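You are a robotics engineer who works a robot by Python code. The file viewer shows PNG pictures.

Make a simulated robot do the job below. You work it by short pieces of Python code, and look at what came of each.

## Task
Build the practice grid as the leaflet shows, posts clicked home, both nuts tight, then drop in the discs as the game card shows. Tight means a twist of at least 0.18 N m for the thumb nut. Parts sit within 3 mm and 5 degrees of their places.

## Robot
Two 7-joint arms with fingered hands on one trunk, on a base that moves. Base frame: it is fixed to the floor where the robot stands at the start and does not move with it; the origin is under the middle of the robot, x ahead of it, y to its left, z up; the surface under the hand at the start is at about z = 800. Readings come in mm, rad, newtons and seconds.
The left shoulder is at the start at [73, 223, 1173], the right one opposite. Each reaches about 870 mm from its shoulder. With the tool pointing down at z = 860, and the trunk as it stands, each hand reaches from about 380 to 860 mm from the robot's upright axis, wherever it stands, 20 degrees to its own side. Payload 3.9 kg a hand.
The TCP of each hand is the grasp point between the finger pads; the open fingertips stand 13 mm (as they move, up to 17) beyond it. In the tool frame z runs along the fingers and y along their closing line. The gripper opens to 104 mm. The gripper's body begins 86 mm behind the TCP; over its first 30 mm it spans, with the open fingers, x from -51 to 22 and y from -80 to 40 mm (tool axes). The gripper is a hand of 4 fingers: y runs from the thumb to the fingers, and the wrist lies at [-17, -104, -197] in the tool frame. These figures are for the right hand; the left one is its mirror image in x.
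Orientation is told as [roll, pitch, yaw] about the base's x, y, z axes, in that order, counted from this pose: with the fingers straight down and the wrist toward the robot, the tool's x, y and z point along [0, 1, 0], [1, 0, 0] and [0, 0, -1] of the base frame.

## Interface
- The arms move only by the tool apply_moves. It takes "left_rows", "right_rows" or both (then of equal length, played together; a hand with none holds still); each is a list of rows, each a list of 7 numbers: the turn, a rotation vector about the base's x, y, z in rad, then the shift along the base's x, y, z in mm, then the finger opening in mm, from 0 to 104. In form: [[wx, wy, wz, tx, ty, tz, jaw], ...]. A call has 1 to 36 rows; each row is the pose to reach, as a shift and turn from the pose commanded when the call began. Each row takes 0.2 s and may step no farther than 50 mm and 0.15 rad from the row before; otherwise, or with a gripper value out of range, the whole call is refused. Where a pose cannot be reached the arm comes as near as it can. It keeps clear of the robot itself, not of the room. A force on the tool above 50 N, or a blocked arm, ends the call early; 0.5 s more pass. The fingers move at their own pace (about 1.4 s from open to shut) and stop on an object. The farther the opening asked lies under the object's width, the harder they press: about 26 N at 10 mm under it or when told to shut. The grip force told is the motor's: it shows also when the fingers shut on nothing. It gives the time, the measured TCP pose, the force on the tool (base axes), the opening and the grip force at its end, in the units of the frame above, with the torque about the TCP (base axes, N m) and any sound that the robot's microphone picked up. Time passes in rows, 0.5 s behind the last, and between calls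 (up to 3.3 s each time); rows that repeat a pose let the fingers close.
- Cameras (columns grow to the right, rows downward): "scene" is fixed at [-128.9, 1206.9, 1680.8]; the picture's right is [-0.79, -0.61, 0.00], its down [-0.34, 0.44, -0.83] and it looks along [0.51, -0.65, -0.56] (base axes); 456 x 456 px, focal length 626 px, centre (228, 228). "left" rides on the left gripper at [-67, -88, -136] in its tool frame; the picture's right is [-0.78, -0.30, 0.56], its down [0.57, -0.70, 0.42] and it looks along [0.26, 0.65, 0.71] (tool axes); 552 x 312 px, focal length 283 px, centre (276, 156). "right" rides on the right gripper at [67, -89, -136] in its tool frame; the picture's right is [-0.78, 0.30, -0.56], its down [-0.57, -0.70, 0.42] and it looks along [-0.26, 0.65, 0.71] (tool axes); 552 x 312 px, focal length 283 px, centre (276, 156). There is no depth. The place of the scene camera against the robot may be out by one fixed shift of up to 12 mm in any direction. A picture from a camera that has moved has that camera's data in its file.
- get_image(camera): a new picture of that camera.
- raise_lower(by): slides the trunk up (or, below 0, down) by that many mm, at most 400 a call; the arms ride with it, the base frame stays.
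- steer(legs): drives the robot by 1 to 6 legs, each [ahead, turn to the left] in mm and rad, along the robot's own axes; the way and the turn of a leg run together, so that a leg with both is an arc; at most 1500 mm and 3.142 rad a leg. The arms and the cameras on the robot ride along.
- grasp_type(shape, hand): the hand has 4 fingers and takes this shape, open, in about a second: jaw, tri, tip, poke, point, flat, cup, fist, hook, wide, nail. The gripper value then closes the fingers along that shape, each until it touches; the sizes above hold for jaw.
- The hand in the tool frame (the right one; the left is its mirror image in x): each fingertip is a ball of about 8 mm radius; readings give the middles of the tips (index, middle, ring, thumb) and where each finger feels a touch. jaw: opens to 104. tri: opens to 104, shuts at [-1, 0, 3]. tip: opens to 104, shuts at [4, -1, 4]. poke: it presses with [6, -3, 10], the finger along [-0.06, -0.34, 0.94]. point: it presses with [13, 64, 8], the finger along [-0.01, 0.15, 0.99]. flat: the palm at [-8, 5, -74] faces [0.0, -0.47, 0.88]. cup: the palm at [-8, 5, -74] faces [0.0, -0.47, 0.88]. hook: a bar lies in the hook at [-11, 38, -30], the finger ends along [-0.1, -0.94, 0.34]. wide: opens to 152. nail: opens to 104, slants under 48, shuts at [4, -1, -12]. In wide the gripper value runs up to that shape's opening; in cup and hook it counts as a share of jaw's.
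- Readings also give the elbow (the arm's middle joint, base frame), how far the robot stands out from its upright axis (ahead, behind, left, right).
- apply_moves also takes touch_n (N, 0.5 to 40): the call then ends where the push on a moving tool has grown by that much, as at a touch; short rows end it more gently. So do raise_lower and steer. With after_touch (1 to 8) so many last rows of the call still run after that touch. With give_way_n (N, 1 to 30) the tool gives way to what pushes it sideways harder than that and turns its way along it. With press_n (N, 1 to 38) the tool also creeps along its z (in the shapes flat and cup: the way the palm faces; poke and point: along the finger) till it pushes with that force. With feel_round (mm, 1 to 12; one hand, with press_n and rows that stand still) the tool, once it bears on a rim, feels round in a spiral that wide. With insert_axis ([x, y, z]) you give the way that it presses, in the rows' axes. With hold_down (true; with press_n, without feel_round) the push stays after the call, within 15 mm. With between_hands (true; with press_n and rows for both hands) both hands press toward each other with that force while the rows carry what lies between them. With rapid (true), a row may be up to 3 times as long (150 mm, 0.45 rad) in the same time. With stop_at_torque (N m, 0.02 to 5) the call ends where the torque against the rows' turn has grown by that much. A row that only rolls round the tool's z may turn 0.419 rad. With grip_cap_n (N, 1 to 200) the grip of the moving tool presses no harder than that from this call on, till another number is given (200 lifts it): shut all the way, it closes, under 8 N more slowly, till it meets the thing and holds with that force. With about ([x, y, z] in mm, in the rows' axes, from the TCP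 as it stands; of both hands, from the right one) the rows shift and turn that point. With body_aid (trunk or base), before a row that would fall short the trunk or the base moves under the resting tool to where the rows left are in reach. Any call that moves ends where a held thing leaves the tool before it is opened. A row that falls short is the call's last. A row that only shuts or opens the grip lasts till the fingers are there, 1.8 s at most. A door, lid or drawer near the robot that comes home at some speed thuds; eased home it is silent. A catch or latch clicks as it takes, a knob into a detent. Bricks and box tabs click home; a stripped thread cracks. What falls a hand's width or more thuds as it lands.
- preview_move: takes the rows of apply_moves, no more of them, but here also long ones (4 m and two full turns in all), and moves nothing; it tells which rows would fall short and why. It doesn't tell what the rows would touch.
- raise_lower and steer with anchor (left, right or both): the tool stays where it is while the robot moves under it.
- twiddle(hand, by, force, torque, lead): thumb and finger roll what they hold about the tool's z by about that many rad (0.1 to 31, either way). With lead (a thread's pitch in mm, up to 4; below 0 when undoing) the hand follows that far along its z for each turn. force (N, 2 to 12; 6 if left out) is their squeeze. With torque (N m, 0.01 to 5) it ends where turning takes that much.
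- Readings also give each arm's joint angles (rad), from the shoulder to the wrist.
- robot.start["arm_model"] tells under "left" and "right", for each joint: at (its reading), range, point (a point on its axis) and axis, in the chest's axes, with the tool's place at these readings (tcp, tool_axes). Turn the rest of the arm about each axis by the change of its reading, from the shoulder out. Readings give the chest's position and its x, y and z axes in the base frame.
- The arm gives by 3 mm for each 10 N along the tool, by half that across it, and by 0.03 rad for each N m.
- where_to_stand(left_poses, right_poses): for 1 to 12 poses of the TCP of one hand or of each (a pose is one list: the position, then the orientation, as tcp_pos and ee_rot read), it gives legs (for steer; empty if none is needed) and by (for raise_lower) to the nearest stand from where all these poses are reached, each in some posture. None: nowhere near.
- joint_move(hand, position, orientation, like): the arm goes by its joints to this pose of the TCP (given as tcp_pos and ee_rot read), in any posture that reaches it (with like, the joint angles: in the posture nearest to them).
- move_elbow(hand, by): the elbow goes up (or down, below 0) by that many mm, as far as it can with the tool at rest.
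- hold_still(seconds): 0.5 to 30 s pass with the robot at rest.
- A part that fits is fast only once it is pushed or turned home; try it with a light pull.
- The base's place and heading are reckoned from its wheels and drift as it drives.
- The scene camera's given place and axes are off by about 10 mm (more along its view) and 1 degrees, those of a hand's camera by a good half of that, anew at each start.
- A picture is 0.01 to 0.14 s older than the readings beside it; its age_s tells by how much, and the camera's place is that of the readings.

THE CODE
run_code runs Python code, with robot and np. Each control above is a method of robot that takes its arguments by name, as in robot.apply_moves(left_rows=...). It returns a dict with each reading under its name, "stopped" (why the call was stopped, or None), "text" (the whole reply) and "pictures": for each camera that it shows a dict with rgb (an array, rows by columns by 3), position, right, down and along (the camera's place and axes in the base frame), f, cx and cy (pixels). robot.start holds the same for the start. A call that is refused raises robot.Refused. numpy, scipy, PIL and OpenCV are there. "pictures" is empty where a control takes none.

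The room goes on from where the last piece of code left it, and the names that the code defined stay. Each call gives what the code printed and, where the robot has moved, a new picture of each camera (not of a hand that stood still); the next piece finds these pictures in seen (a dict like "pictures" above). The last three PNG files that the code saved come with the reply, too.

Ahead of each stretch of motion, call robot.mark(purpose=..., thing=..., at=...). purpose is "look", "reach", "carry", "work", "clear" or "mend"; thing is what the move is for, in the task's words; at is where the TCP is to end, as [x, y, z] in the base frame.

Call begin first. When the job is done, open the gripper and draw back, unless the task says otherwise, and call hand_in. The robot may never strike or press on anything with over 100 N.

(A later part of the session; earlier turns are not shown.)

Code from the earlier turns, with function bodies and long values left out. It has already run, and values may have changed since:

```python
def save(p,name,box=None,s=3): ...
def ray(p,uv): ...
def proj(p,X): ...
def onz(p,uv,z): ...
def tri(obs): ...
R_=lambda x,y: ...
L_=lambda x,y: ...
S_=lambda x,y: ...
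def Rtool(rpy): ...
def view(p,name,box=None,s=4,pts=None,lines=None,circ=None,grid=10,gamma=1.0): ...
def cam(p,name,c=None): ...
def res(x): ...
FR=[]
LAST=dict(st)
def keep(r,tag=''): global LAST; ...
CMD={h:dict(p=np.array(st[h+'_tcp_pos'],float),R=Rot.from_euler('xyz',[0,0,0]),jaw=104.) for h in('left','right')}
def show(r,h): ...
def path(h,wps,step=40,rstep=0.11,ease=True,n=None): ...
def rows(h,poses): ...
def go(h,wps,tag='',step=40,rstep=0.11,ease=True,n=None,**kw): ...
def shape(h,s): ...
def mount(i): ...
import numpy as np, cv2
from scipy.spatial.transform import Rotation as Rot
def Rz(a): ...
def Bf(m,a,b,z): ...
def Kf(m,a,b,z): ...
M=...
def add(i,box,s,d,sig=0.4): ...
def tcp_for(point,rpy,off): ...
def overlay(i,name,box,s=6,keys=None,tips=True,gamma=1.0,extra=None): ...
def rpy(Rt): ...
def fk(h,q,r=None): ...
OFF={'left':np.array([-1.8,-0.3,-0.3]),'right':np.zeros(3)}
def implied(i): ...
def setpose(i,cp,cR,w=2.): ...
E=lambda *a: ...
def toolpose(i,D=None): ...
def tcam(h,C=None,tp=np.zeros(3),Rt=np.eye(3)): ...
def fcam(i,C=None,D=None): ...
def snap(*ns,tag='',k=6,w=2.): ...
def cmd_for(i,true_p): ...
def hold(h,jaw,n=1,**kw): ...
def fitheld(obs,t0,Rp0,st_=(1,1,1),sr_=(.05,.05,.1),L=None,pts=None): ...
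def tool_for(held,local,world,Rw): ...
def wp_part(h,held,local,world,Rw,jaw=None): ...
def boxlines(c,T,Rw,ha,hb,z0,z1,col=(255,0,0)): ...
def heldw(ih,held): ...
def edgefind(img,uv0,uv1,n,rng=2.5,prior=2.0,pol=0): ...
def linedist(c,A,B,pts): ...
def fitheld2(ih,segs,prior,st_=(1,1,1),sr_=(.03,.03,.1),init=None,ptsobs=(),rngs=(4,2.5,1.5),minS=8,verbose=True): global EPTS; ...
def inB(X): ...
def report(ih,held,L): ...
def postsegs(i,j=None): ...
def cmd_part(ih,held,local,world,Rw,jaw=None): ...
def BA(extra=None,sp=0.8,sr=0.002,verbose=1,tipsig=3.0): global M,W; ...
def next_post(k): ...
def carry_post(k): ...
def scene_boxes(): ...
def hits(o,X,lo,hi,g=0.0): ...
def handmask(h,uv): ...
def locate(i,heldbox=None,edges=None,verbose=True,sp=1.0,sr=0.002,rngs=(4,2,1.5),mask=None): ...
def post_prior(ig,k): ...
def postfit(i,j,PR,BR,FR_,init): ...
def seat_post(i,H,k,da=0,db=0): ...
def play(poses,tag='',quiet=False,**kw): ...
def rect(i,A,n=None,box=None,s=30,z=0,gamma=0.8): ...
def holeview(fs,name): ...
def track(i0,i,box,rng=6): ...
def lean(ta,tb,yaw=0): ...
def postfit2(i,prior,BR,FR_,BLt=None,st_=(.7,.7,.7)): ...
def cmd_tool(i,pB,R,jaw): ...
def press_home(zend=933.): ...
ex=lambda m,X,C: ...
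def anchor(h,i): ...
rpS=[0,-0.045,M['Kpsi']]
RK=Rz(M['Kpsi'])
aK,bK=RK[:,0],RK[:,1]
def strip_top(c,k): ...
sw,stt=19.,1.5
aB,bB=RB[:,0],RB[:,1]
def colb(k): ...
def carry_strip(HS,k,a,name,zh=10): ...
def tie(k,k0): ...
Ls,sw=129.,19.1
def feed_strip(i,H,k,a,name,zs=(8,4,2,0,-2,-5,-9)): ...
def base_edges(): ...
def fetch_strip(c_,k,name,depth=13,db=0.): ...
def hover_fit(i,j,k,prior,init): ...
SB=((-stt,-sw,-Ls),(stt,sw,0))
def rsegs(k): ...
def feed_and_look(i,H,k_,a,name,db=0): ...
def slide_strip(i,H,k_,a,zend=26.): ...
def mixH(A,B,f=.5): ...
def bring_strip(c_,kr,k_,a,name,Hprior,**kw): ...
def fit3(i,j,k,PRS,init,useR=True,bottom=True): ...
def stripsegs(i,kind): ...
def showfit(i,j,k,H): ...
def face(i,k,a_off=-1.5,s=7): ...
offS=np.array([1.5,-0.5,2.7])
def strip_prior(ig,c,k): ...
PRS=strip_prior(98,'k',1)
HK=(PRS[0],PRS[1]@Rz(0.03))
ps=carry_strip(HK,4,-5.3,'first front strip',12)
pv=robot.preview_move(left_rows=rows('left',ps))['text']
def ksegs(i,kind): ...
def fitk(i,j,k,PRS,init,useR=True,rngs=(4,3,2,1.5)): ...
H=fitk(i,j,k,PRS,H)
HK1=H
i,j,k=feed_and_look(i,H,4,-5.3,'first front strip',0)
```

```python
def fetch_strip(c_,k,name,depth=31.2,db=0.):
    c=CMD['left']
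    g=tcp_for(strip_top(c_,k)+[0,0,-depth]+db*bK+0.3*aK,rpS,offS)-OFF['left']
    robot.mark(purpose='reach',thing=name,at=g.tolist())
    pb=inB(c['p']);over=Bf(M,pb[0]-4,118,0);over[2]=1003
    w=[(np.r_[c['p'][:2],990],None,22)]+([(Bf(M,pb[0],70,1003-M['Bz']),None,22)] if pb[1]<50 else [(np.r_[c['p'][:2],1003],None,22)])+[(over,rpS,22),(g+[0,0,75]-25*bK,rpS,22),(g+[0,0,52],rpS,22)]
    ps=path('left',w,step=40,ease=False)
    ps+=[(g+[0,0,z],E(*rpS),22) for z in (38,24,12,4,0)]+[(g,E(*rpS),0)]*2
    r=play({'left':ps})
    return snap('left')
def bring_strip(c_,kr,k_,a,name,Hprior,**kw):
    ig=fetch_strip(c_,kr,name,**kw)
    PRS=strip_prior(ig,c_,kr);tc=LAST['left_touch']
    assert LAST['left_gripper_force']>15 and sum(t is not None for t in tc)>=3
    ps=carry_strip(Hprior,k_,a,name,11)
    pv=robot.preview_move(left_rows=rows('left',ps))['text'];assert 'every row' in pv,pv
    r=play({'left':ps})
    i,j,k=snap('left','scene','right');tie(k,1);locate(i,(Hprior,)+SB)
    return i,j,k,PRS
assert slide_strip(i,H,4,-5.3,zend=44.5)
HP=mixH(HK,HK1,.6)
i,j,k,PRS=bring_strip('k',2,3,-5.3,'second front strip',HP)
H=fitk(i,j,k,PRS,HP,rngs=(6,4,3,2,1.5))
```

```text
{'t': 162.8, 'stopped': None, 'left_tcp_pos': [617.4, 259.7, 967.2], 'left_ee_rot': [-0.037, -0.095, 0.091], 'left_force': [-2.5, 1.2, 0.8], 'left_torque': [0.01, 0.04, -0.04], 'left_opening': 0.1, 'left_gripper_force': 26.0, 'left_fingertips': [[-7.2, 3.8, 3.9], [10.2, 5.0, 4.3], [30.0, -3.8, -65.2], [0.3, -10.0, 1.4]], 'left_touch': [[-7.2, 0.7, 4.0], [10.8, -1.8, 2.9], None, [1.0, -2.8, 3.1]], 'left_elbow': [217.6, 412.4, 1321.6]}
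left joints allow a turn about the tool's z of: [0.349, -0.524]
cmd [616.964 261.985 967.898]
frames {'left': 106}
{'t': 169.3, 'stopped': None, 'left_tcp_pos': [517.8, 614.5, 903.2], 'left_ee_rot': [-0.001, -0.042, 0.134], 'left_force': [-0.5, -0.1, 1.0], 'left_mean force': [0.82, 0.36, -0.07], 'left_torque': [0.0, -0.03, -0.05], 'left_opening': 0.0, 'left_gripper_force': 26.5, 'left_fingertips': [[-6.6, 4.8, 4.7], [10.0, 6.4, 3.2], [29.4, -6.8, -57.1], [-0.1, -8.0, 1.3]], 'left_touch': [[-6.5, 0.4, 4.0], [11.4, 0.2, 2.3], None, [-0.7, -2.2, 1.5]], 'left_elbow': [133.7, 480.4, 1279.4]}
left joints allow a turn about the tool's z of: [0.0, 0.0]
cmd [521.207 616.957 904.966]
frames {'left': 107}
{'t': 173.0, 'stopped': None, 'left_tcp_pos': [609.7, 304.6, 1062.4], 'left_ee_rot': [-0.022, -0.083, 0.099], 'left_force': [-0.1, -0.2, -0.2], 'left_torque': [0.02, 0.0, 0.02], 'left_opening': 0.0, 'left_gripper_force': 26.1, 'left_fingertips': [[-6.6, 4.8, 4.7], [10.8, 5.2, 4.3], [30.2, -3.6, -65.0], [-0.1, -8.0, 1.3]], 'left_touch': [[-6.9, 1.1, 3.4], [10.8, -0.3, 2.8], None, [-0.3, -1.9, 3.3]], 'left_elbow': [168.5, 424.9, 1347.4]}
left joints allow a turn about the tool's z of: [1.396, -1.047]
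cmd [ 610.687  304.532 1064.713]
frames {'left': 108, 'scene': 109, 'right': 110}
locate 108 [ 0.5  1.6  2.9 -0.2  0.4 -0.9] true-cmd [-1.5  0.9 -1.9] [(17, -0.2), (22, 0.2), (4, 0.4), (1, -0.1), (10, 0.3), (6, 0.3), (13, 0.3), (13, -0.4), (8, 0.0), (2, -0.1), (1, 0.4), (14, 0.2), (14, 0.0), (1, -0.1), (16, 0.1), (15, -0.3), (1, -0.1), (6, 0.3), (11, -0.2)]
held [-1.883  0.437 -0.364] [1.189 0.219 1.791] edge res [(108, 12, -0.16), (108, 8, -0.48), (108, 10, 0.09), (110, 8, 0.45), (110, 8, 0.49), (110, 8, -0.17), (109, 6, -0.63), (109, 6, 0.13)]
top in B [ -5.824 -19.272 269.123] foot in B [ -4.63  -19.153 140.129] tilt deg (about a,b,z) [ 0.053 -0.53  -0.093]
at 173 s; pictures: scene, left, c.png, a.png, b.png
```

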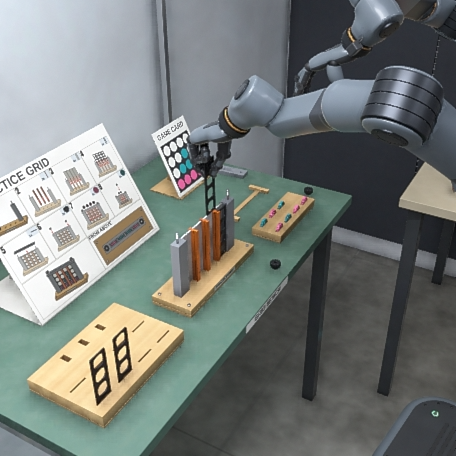

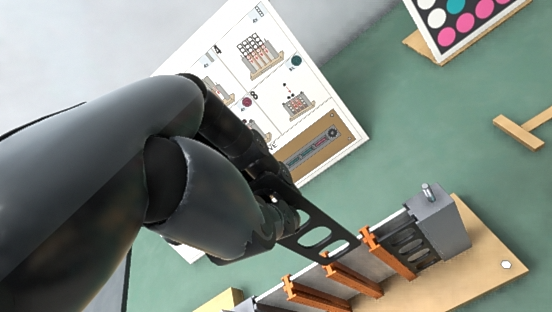

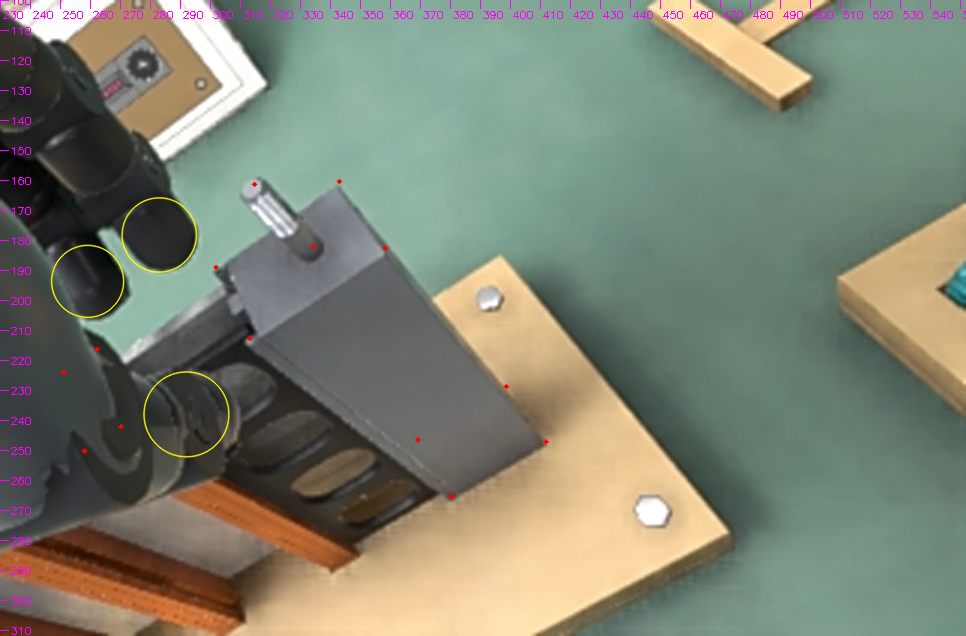

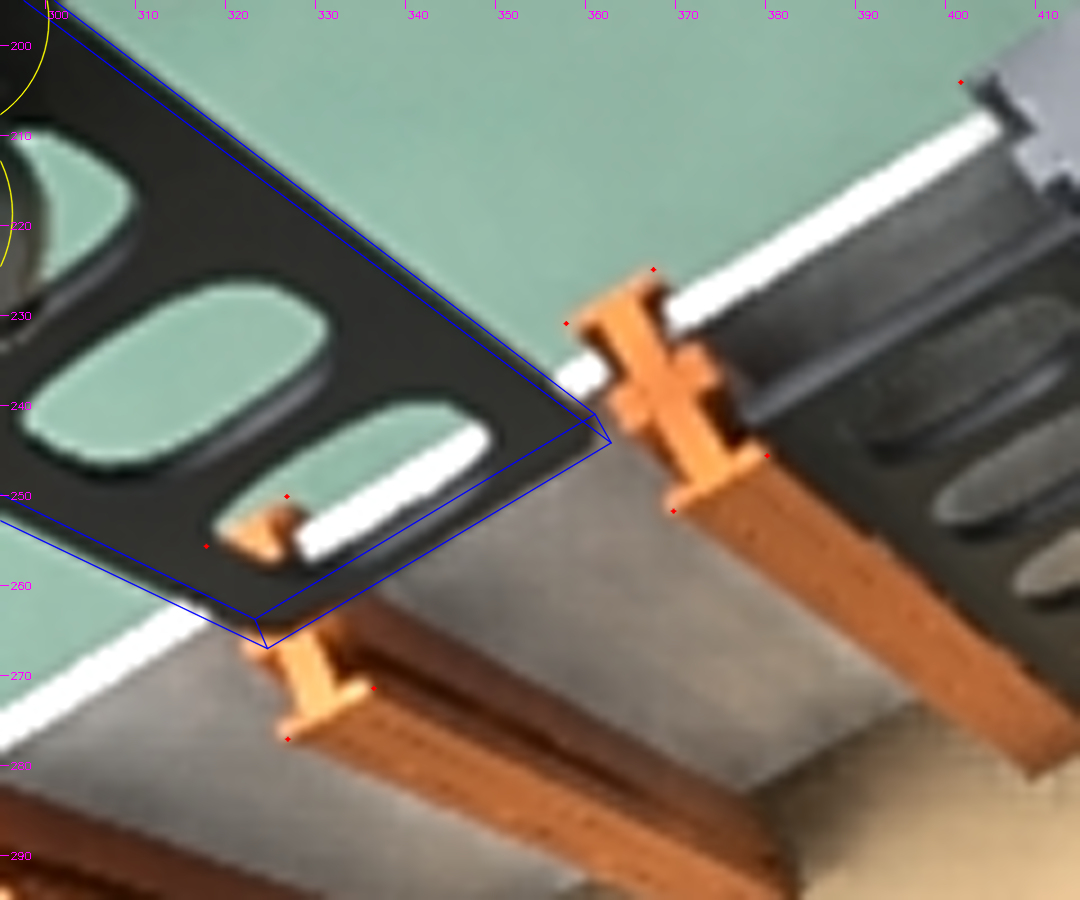

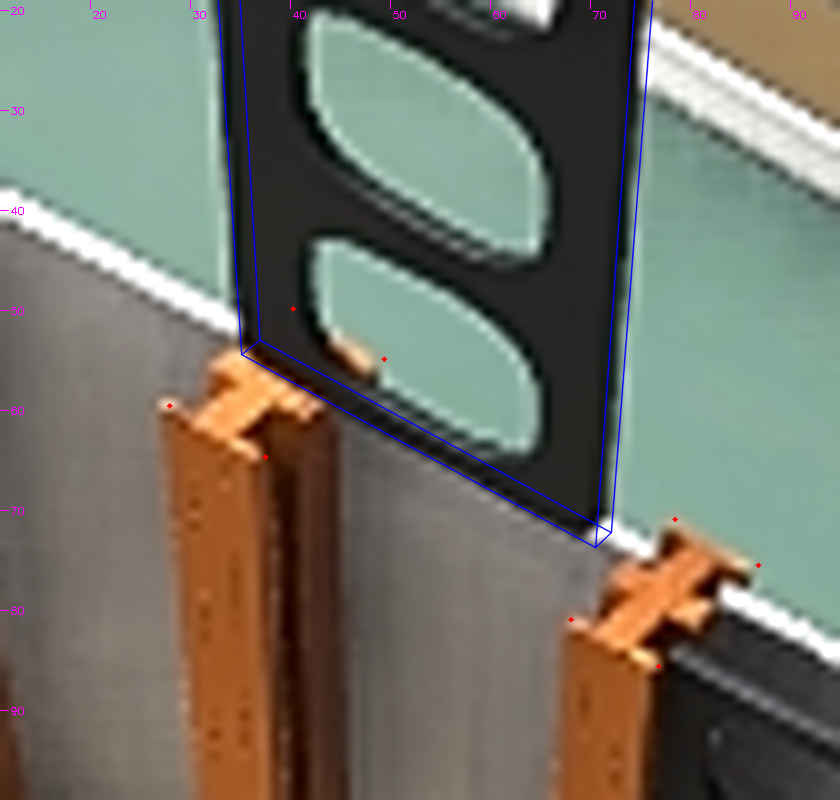

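```python
HK2=H
i,j,k=feed_and_look(i,H,3,-5.3,'second front strip',0.3)
```

```text
anchor [ 0.04   1.08  -1.572]
{'t': 175.0, 'stopped': "stopped in row 7 (left hand): the force on the tool changed by as much as was asked; the commanded pose now lies on the row's line, as far along as the tool got", 'left_tcp_pos': [610.8, 299.3, 1051.5], 'left_ee_rot': [-0.027, -0.073, 0.1], 'left_force': [-0.7, 0.8, 0.2], 'left_torque': [-0.02, -0.02, 0.02], 'left_opening': 0.0, 'left_gripper_force': 25.7, 'left_fingertips': [[-6.6, 4.8, 4.7], [10.7, 4.2, 4.5], [30.2, -3.6, -65.0], [-0.7, -8.1, 1.9]], 'left_touch': [[-6.9, 1.4, 4.3], [10.8, -0.3, 3.3], None, [-0.1, -1.9, 2.9]], 'left_elbow': [170.5, 421.6, 1350.7]}
left joints allow a turn about the tool's z of: [0.349, -1.047] | stopped in row 7 (left hand): the force on the tool changed by as much as was asked; the commanded pose now lies on the row's line, as far along as the tool got
cmd [ 612.3  299.5 1051.8]
frames {'left': 111, 'scene': 112, 'right': 113}
locate 111 [-0.4  0.3  1.6  0.   0.4 -0.2] true-cmd [-2.4  1.4 -0.1] [(17, -0.1), (23, 0.2), (4, 0.4), (3, -0.2), (11, 0.2), (6, 0.3), (11, 0.2), (14, -0.4), (8, 0.0), (2, -0.0), (1, -0.0), (15, 0.3), (14, 0.2), (1, -0.2), (16, 0.1), (16, -0.4), (1, -0.1), (6, 0.3), (12, -0.2)]
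top in B [ -5.5   -23.629 257.939] foot in B [ -5.267 -24.283 128.941] tilt deg (about a,b,z) [-0.29  -0.104 -0.039]
at 175 s; pictures: scene, left, a.png, b.png
```

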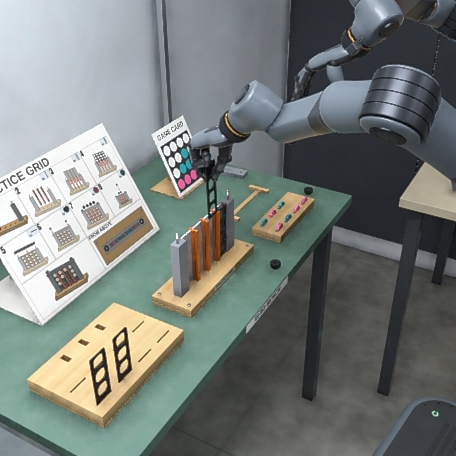

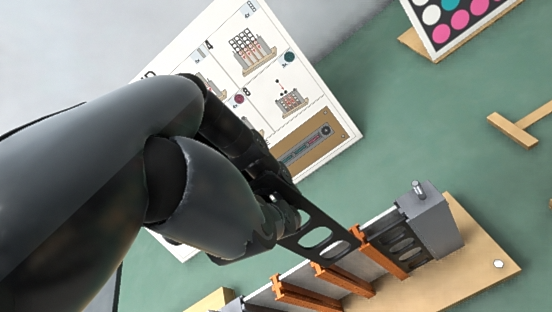

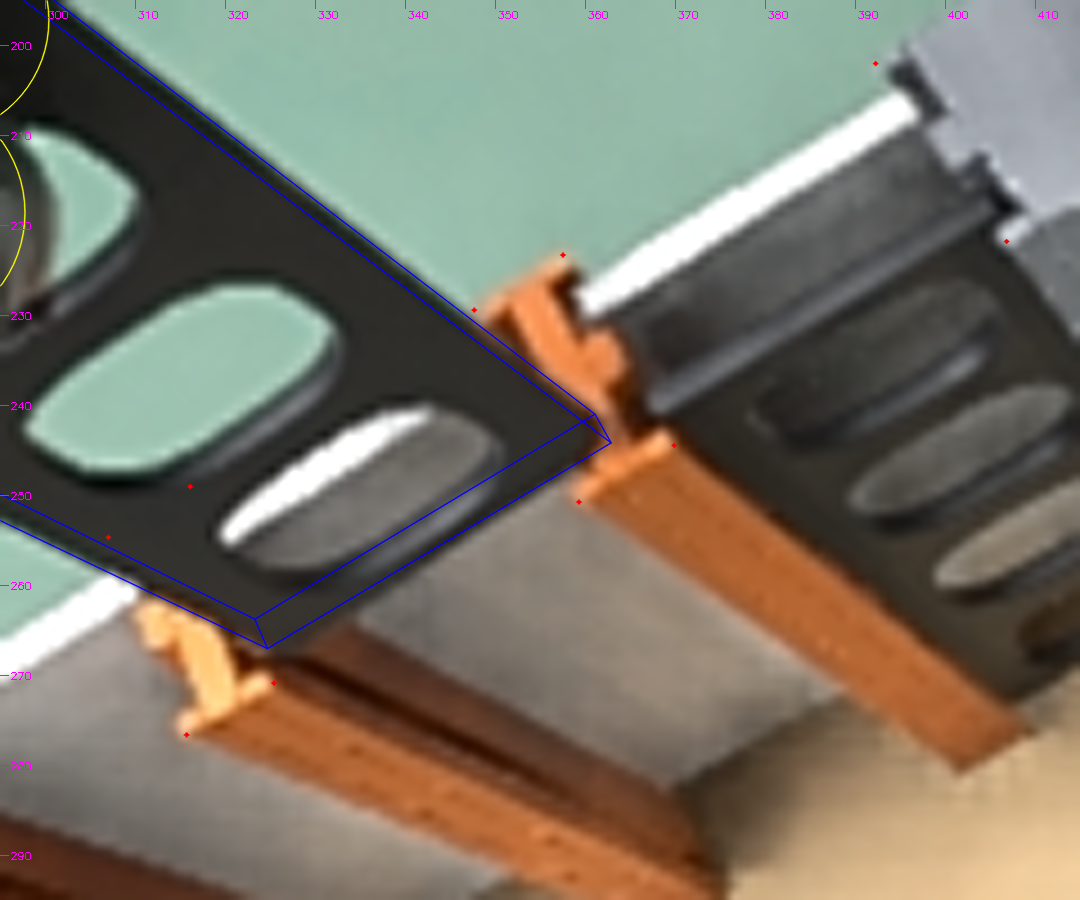

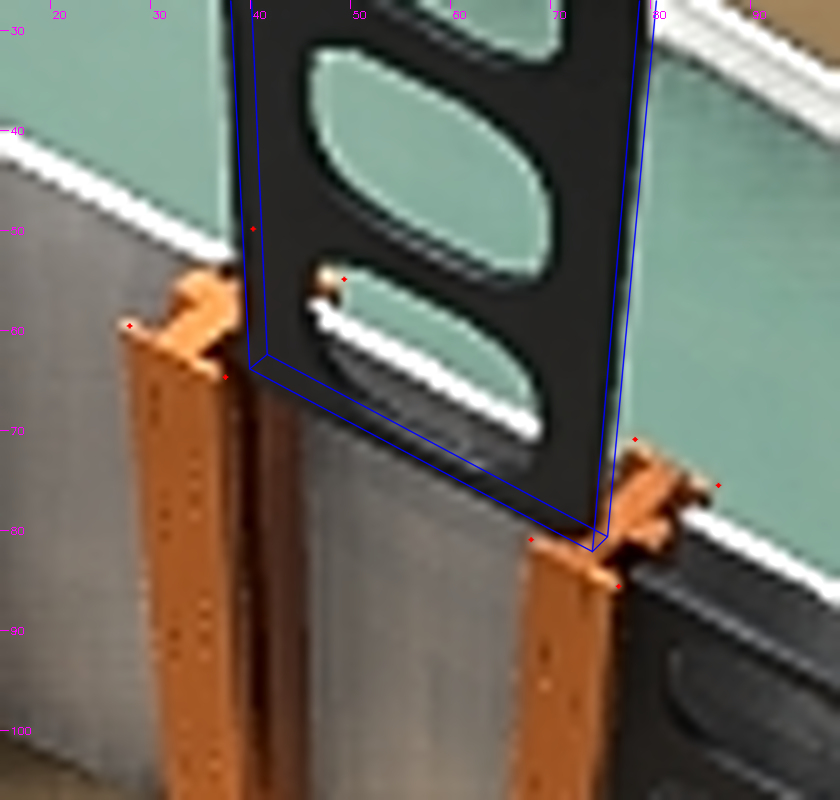

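```python
c=CMD['left'];p0=c['p']+2.8*bB
robot.mark(purpose='mend',thing='second front strip',at=(p0+[0,0,-9]).tolist())
r=play({'left':[(c['p']+1.5*bB+[0,0,0.5],c['R'],0)]+[(p0+[0,0,-z],c['R'],0) for z in (0,1.5,3.5,6,9)]},touch_n=3)
i,j,k=snap('left','scene','right',w=.3);tie(k,1);locate(i,(H,)+SB);report(i,H,Ls);showfit(i,j,k,H)
```

```text
{'t': 176.4, 'stopped': "stopped in row 4 (left hand): the force on the tool changed by as much as was asked; the commanded pose now lies on the row's line, as far along as the tool got", 'left_tcp_pos': [609.8, 301.8, 1050.9], 'left_ee_rot': [-0.027, -0.073, 0.101], 'left_force': [-0.1, -0.4, 0.1], 'left_torque': [-0.05, 0.01, -0.01], 'left_opening': 0.0, 'left_gripper_force': 25.8, 'left_fingertips': [[-6.6, 4.8, 4.7], [10.6, 4.8, 4.0], [30.2, -3.6, -65.0], [-0.7, -8.1, 1.9]], 'left_touch': [[-7.8, 0.3, 3.8], [10.9, -0.1, 3.1], None, [-0.6, -2.1, 3.3]], 'left_elbow': [172.8, 425.4, 1339.4]}
left joints allow a turn about the tool's z of: [0.349, -1.047] | stopped in row 4 (left hand): the force on the tool changed by as much as was asked; the commanded pose now lies on the row's line, as far along as the tool got
cmd [ 611.925  302.275 1051.2  ]
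frames {'left': 114, 'scene': 115, 'right': 116}
locate 114 [-0.1  0.3  1.7 -0.1  0.  -0.2] true-cmd [-2.1  0.6  0.2] [(17, -0.1), (23, 0.2), (4, 0.4), (1, -0.1), (11, 0.2), (6, 0.3), (12, 0.3), (14, -0.4), (8, 0.1), (2, 0.0), (1, 0.1), (15, 0.3), (14, 0.1), (1, -0.1), (16, 0.1), (16, -0.4), (1, -0.2), (7, 0.3), (13, -0.2)]
top in B [ -5.349 -21.739 257.639] foot in B [ -5.165 -22.39  128.641] tilt deg (about a,b,z) [-0.289 -0.082 -0.032]
at 176 s; pictures: scene, a.png, b.png
```

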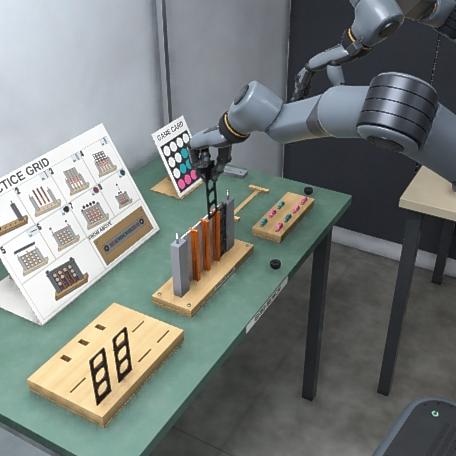

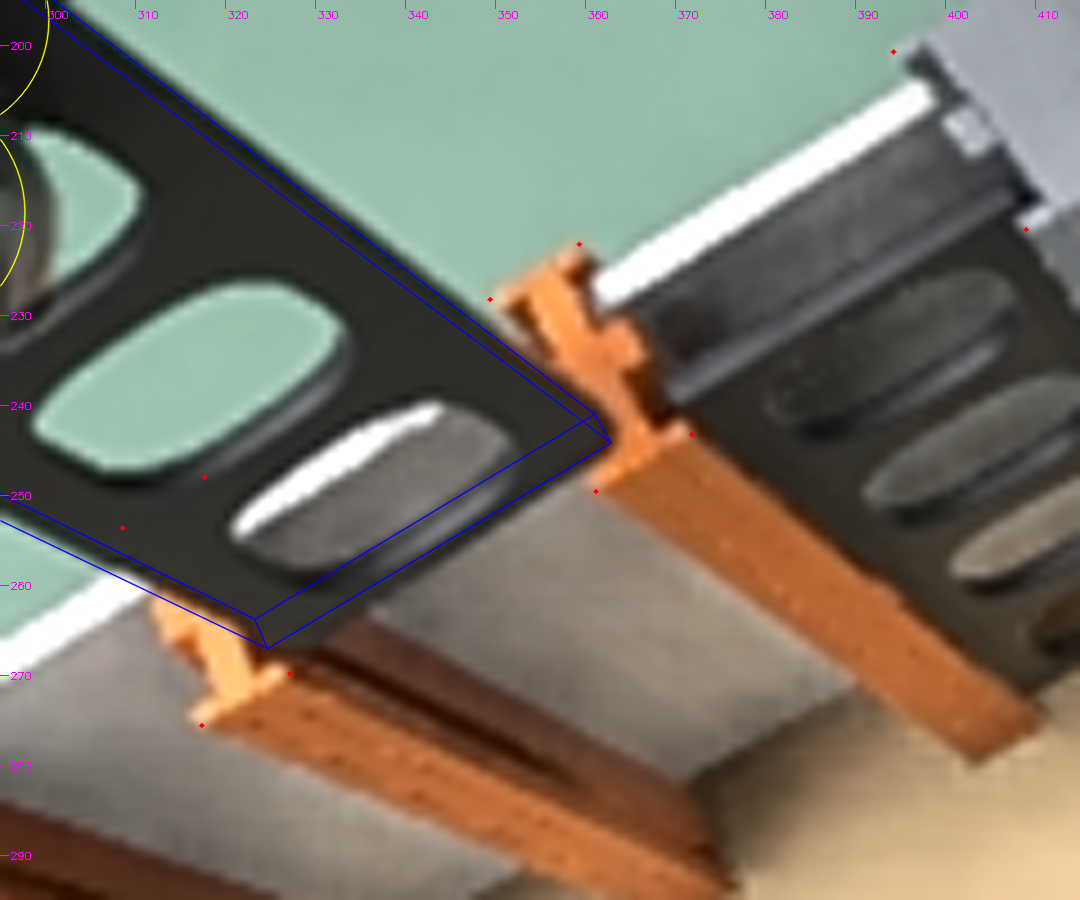

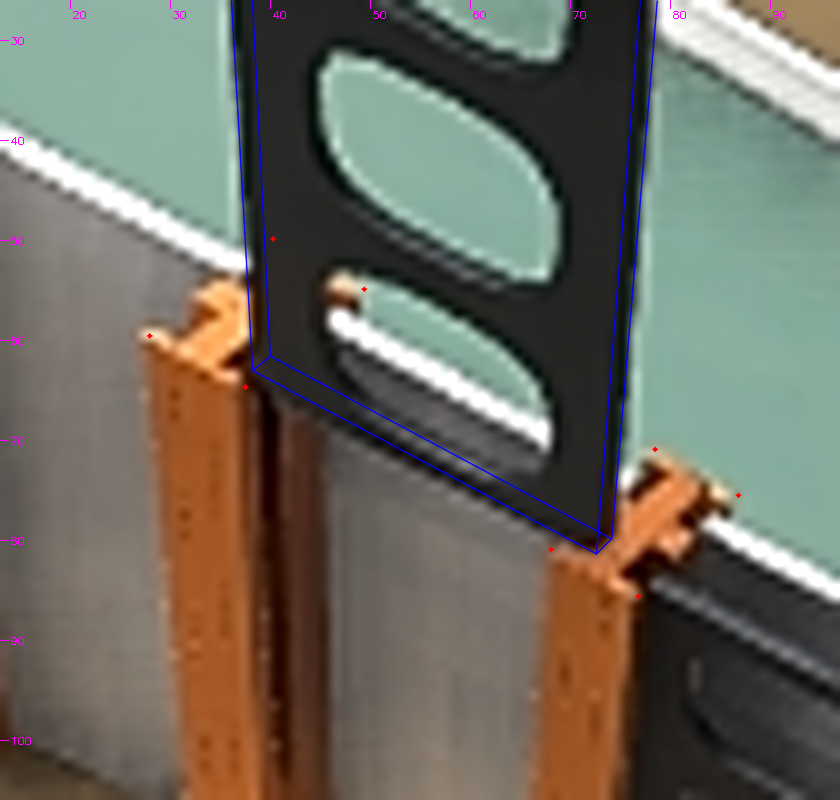

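```python
c=CMD['left']
r=play({'left':[(c['p']+[0,0,3],c['R'],0),(c['p']+[0,0,5.5]+0.8*bB,c['R'],0)]})
i,j,k=snap('left','scene','right',w=.3);tie(k,1);locate(i,(H,)+SB)
H=fitk(i,j,k,H,H,rngs=(3,2,1.5))
```

```text
{'t': 177.2, 'stopped': None, 'left_tcp_pos': [610.5, 301.4, 1056.1], 'left_ee_rot': [-0.027, -0.073, 0.101], 'left_force': [-0.4, -0.9, 0.1], 'left_torque': [-0.04, 0.02, 0.01], 'left_opening': 0.0, 'left_gripper_force': 26.0, 'left_fingertips': [[-6.6, 4.8, 4.7], [11.1, 3.9, 4.2], [30.2, -3.6, -65.0], [-0.7, -8.1, 1.9]], 'left_touch': [[-7.4, 0.5, 4.1], [11.2, 0.3, 2.9], None, [0.2, -1.9, 2.7]], 'left_elbow': [169.4, 427.8, 1340.6]}
left joints allow a turn about the tool's z of: [1.396, -1.047]
cmd [ 611.818  303.068 1056.7  ]
frames {'left': 117, 'scene': 118, 'right': 119}
locate 117 [-0.1  1.1  2.5 -0.9  1.2 -0.4] true-cmd [-2.2  0.6 -0.4] [(17, -0.1), (23, 0.3), (4, 0.4), (3, 0.2), (11, 0.1), (6, 0.2), (13, 0.3), (14, -0.4), (8, 0.0), (2, -0.0), (1, 0.3), (14, 0.3), (14, 0.2), (1, -0.2), (16, 0.1), (15, -0.4), (1, -0.0), (7, 0.3), (12, -0.2)]
held [-0.26  -0.267 -0.138] [-0.081  0.313  1.138] edge res [(117, 12, -0.05), (117, 8, -0.48), (117, 10, 0.06), (119, 8, 0.31), (119, 8, 0.27), (119, 8, -0.07), (118, 6, -0.77), (118, 6, 0.08)]
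top in B [ -5.742 -21.197 262.438] foot in B [ -6.326 -22.004 133.442] tilt deg (about a,b,z) [-0.356  0.263  1.128]
at 177 s; pictures: scene, left, a.png, b.png
```

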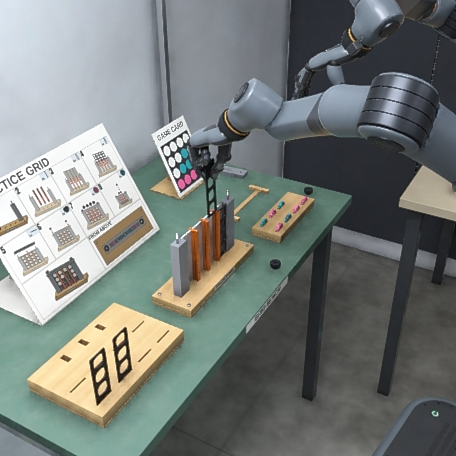

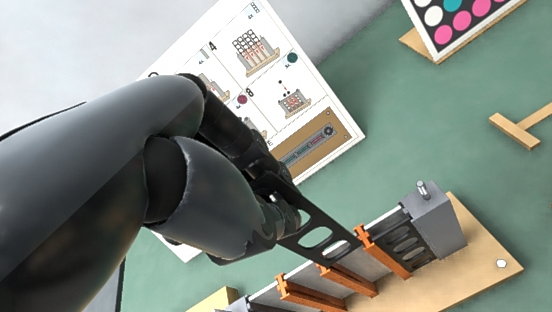

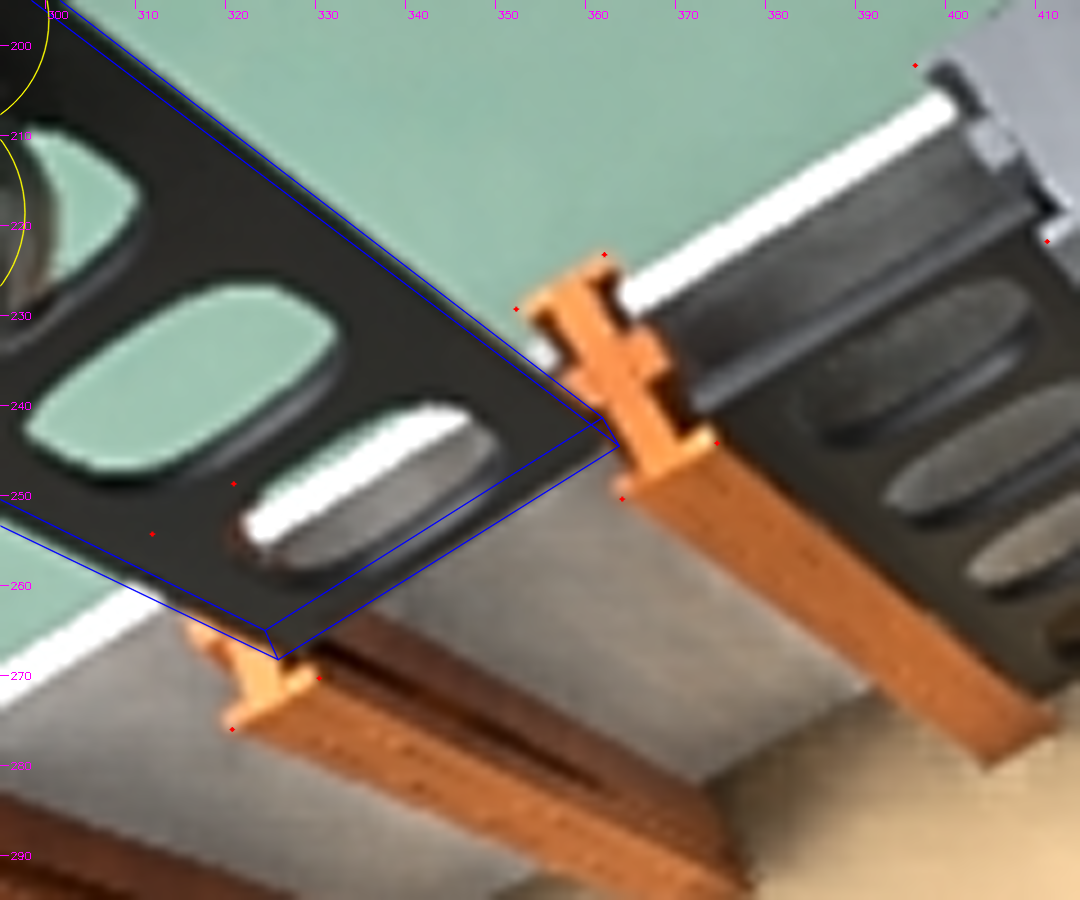

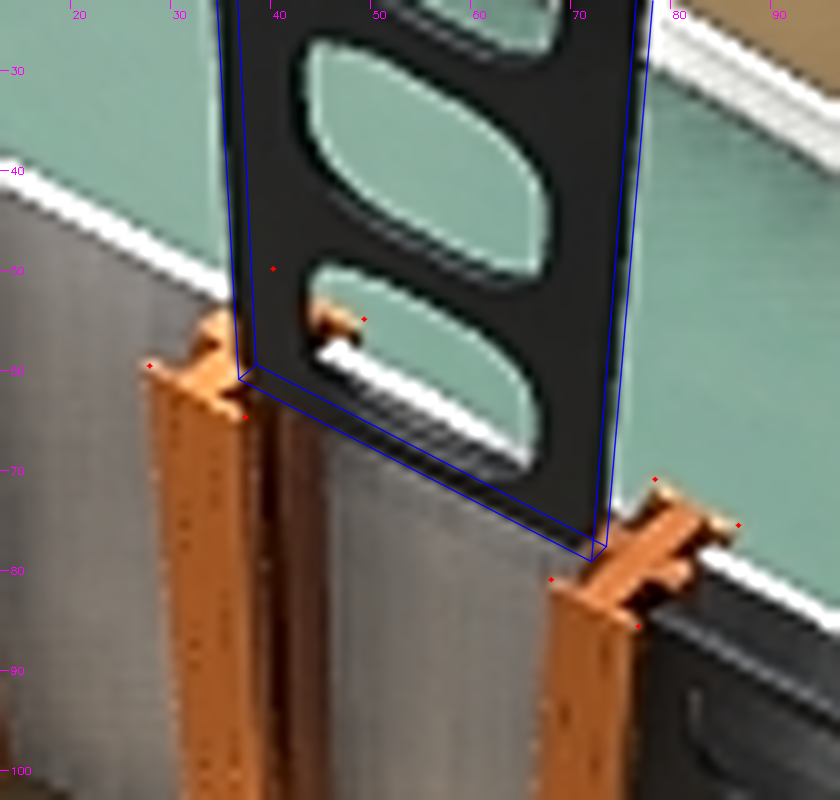

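```python
c=CMD['left'];p0=c['p']+0.9*aB+0.6*bB
robot.mark(purpose='carry',thing='second front strip',at=(p0+[0,0,-89]).tolist())
r=play({'left':[(p0+[0,0,-z],c['R'],0) for z in (1,3,5,8,12)]},touch_n=3)
i,j,k=snap('left','scene','right',w=.3);tie(k,1);locate(i,(H,)+SB);report(i,H,Ls);showfit(i,j,k,H)
```

```text
{'t': 178.5, 'stopped': None, 'left_tcp_pos': [610.6, 303.7, 1045.7], 'left_ee_rot': [-0.026, -0.078, 0.099], 'left_force': [0.5, 0.3, -0.1], 'left_torque': [-0.01, -0.04, -0.01], 'left_opening': 0.0, 'left_gripper_force': 25.5, 'left_fingertips': [[-6.6, 4.8, 4.7], [11.7, 4.9, 4.2], [30.2, -3.6, -65.0], [-0.3, -8.6, 1.6]], 'left_touch': [[-7.2, 0.6, 4.6], [10.7, -0.2, 2.7], None, [0.1, -2.1, 3.0]], 'left_elbow': [174.0, 426.5, 1338.9]}
left joints allow a turn about the tool's z of: [0.349, -1.047]
cmd [ 612.63   303.783 1044.7  ]
frames {'left': 120, 'scene': 121, 'right': 122}
locate 120 [-0.6  2.   2.1 -0.7 -0.1  0.1] true-cmd [-2.7  0.5  0.9] [(17, -0.1), (13, 0.2), (4, 0.3), (1, 0.1), (11, 0.3), (6, 0.2), (13, 0.3), (14, -0.4), (8, -0.0), (2, 0.0), (1, 0.3), (15, 0.3), (15, 0.1), (1, -0.2), (17, 0.1), (16, -0.4), (1, -0.1), (9, 0.3), (15, -0.2)]
top in B [ -5.348 -20.56  251.787] foot in B [ -5.725 -21.347 122.79 ] tilt deg (about a,b,z) [-0.348  0.171  1.096]
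at 179 s; pictures: scene, left, a.png, b.png
```

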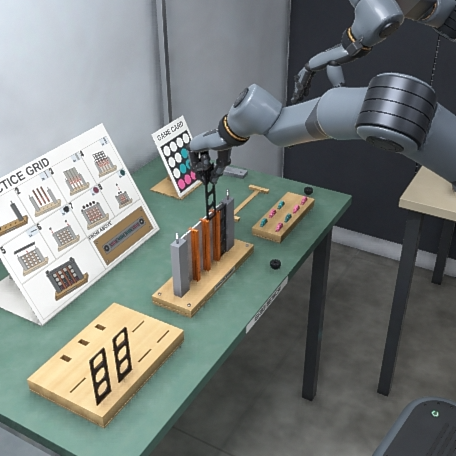

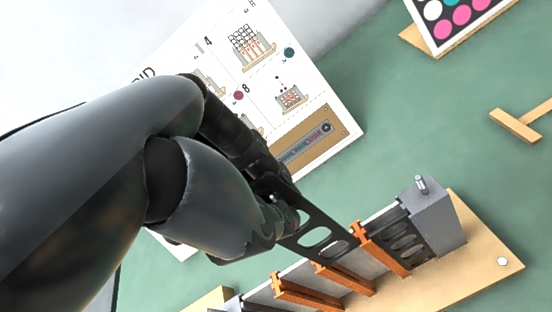

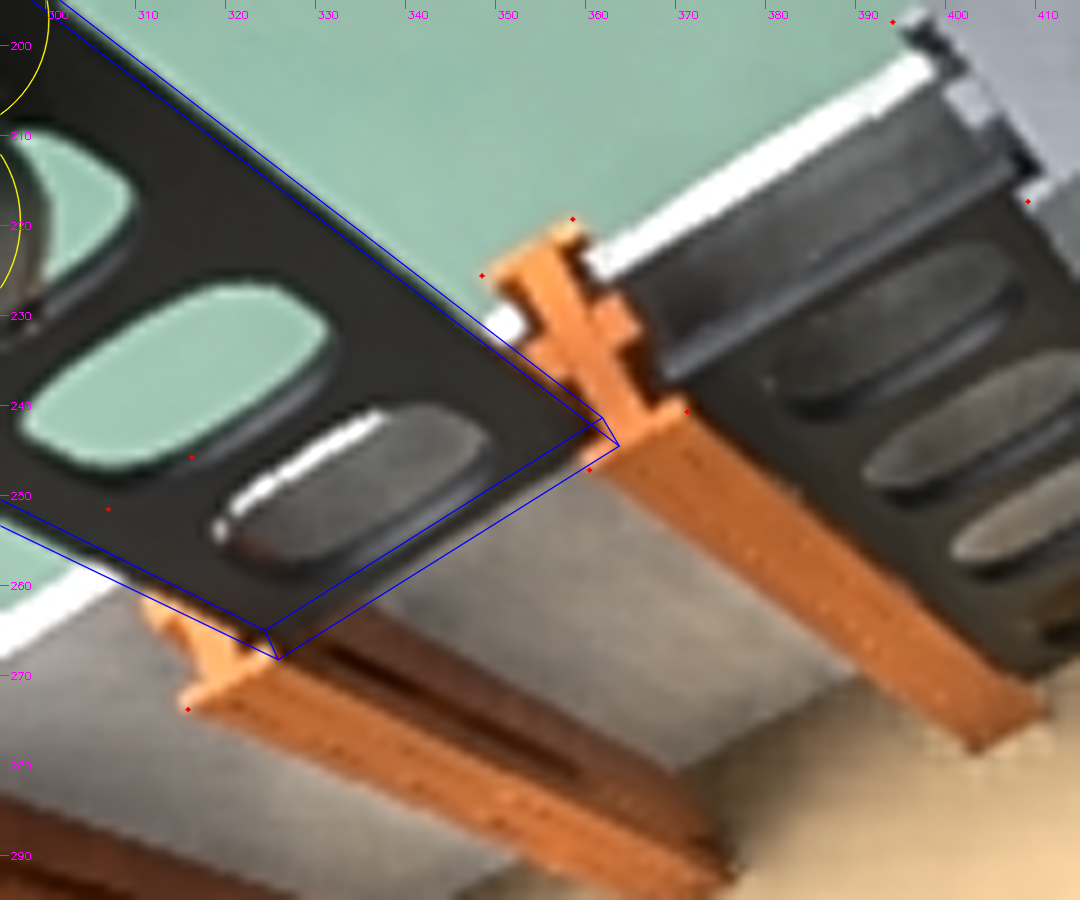

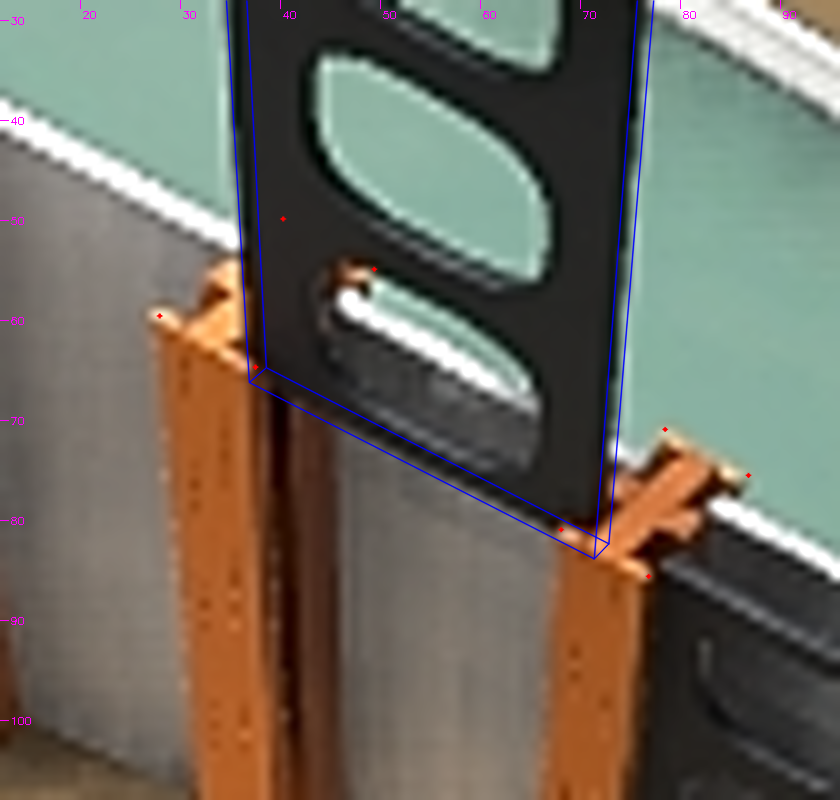

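```python
assert slide_strip(i,H,3,-5.3,zend=44.5)
HP=mixH(HK1,HK2,.6)
i,j,k,PRS=bring_strip('k',3,2,-5.3,'third front strip',HP)
H=fitk(i,j,k,PRS,HP,useR=False,rngs=(6,4,3,2,1.5))
```

```text
{'t': 182.0, 'stopped': None, 'left_tcp_pos': [609.1, 302.8, 966.4], 'left_ee_rot': [-0.025, -0.075, 0.101], 'left_force': [-0.5, -0.9, -0.5], 'left_torque': [0.01, 0.01, -0.04], 'left_opening': 0.0, 'left_gripper_force': 25.7, 'left_fingertips': [[-6.6, 4.8, 4.7], [10.7, 4.2, 2.9], [30.2, -3.6, -65.0], [-0.3, -8.6, 1.6]], 'left_touch': [[-6.9, 0.1, 3.6], [11.1, -0.9, 3.2], None, [0.5, -3.2, 3.3]], 'left_elbow': [201.4, 424.0, 1322.3]}
left joints allow a turn about the tool's z of: [0.349, -0.698]
cmd [612.796 302.839 966.413]
frames {'left': 123}
{'t': 189.5, 'stopped': None, 'left_tcp_pos': [512.5, 676.3, 903.7], 'left_ee_rot': [-0.001, -0.047, 0.137], 'left_force': [0.6, 0.1, -0.2], 'left_mean force': [0.2, 0.09, 0.01], 'left_torque': [0.0, -0.01, 0.01], 'left_opening': 0.0, 'left_gripper_force': 25.5, 'left_fingertips': [[-7.6, 6.3, 3.9], [10.6, 6.5, 3.9], [30.0, -7.5, -60.3], [1.5, -7.2, 2.3]], 'left_touch': [[-7.8, 0.7, 3.3], [10.6, 0.6, 2.9], None, [0.7, -2.6, 1.9]], 'left_elbow': [94.7, 513.2, 1170.6]}
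left joints allow a turn about the tool's z of: [0.698, -0.175]
cmd [513.098 676.47  904.966]
frames {'left': 124}
{'t': 193.4, 'stopped': None, 'left_tcp_pos': [604.4, 346.3, 1065.0], 'left_ee_rot': [-0.025, -0.085, 0.1], 'left_force': [0.2, 0.4, -0.1], 'left_torque': [0.02, -0.02, -0.01], 'left_opening': 0.0, 'left_gripper_force': 25.8, 'left_fingertips': [[-6.8, 5.6, 1.9], [11.4, 5.5, 3.2], [30.6, -4.9, -63.8], [0.1, -6.8, 1.8]], 'left_touch': [[-6.8, 1.8, 2.5], [10.6, -0.2, 2.9], None, [-0.2, -2.2, 2.5]], 'left_elbow': [170.6, 497.7, 1171.7]}
left joints allow a turn about the tool's z of: [3.316, -2.443]
cmd [ 605.422  346.801 1064.577]
frames {'left': 125, 'scene': 126, 'right': 127}
locate 125 [ 0.2  1.   1.2  0.2  0.4 -1.9] true-cmd [-1.2  0.1 -1.9] [(14, -0.1), (15, 0.2), (4, -0.3), (1, 0.3), (10, 0.0), (5, -0.2), (12, 0.4), (4, -0.2), (15, 0.4), (14, -1.4), (9, 0.3), (2, -0.0), (2, 0.1), (13, -0.2), (13, 0.2), (2, -0.1), (1, 0.1), (14, 0.2), (14, -0.1), (1, 0.1), (16, 0.5), (15, 0.1)]
held [-1.507 -0.632  0.418] [0.65  0.13  3.817] edge res [(125, 12, 0.09), (125, 8, -0.13), (125, 10, 0.04), (126, 6, -1.07), (126, 6, -0.21)]
top in B [ -4.067  20.653 269.153] foot in B [ -3.057  18.973 140.168] tilt deg (about a,b,z) [-0.753 -0.437  1.815]
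at 193 s; pictures: scene, left, c.png, a.png, b.png
```

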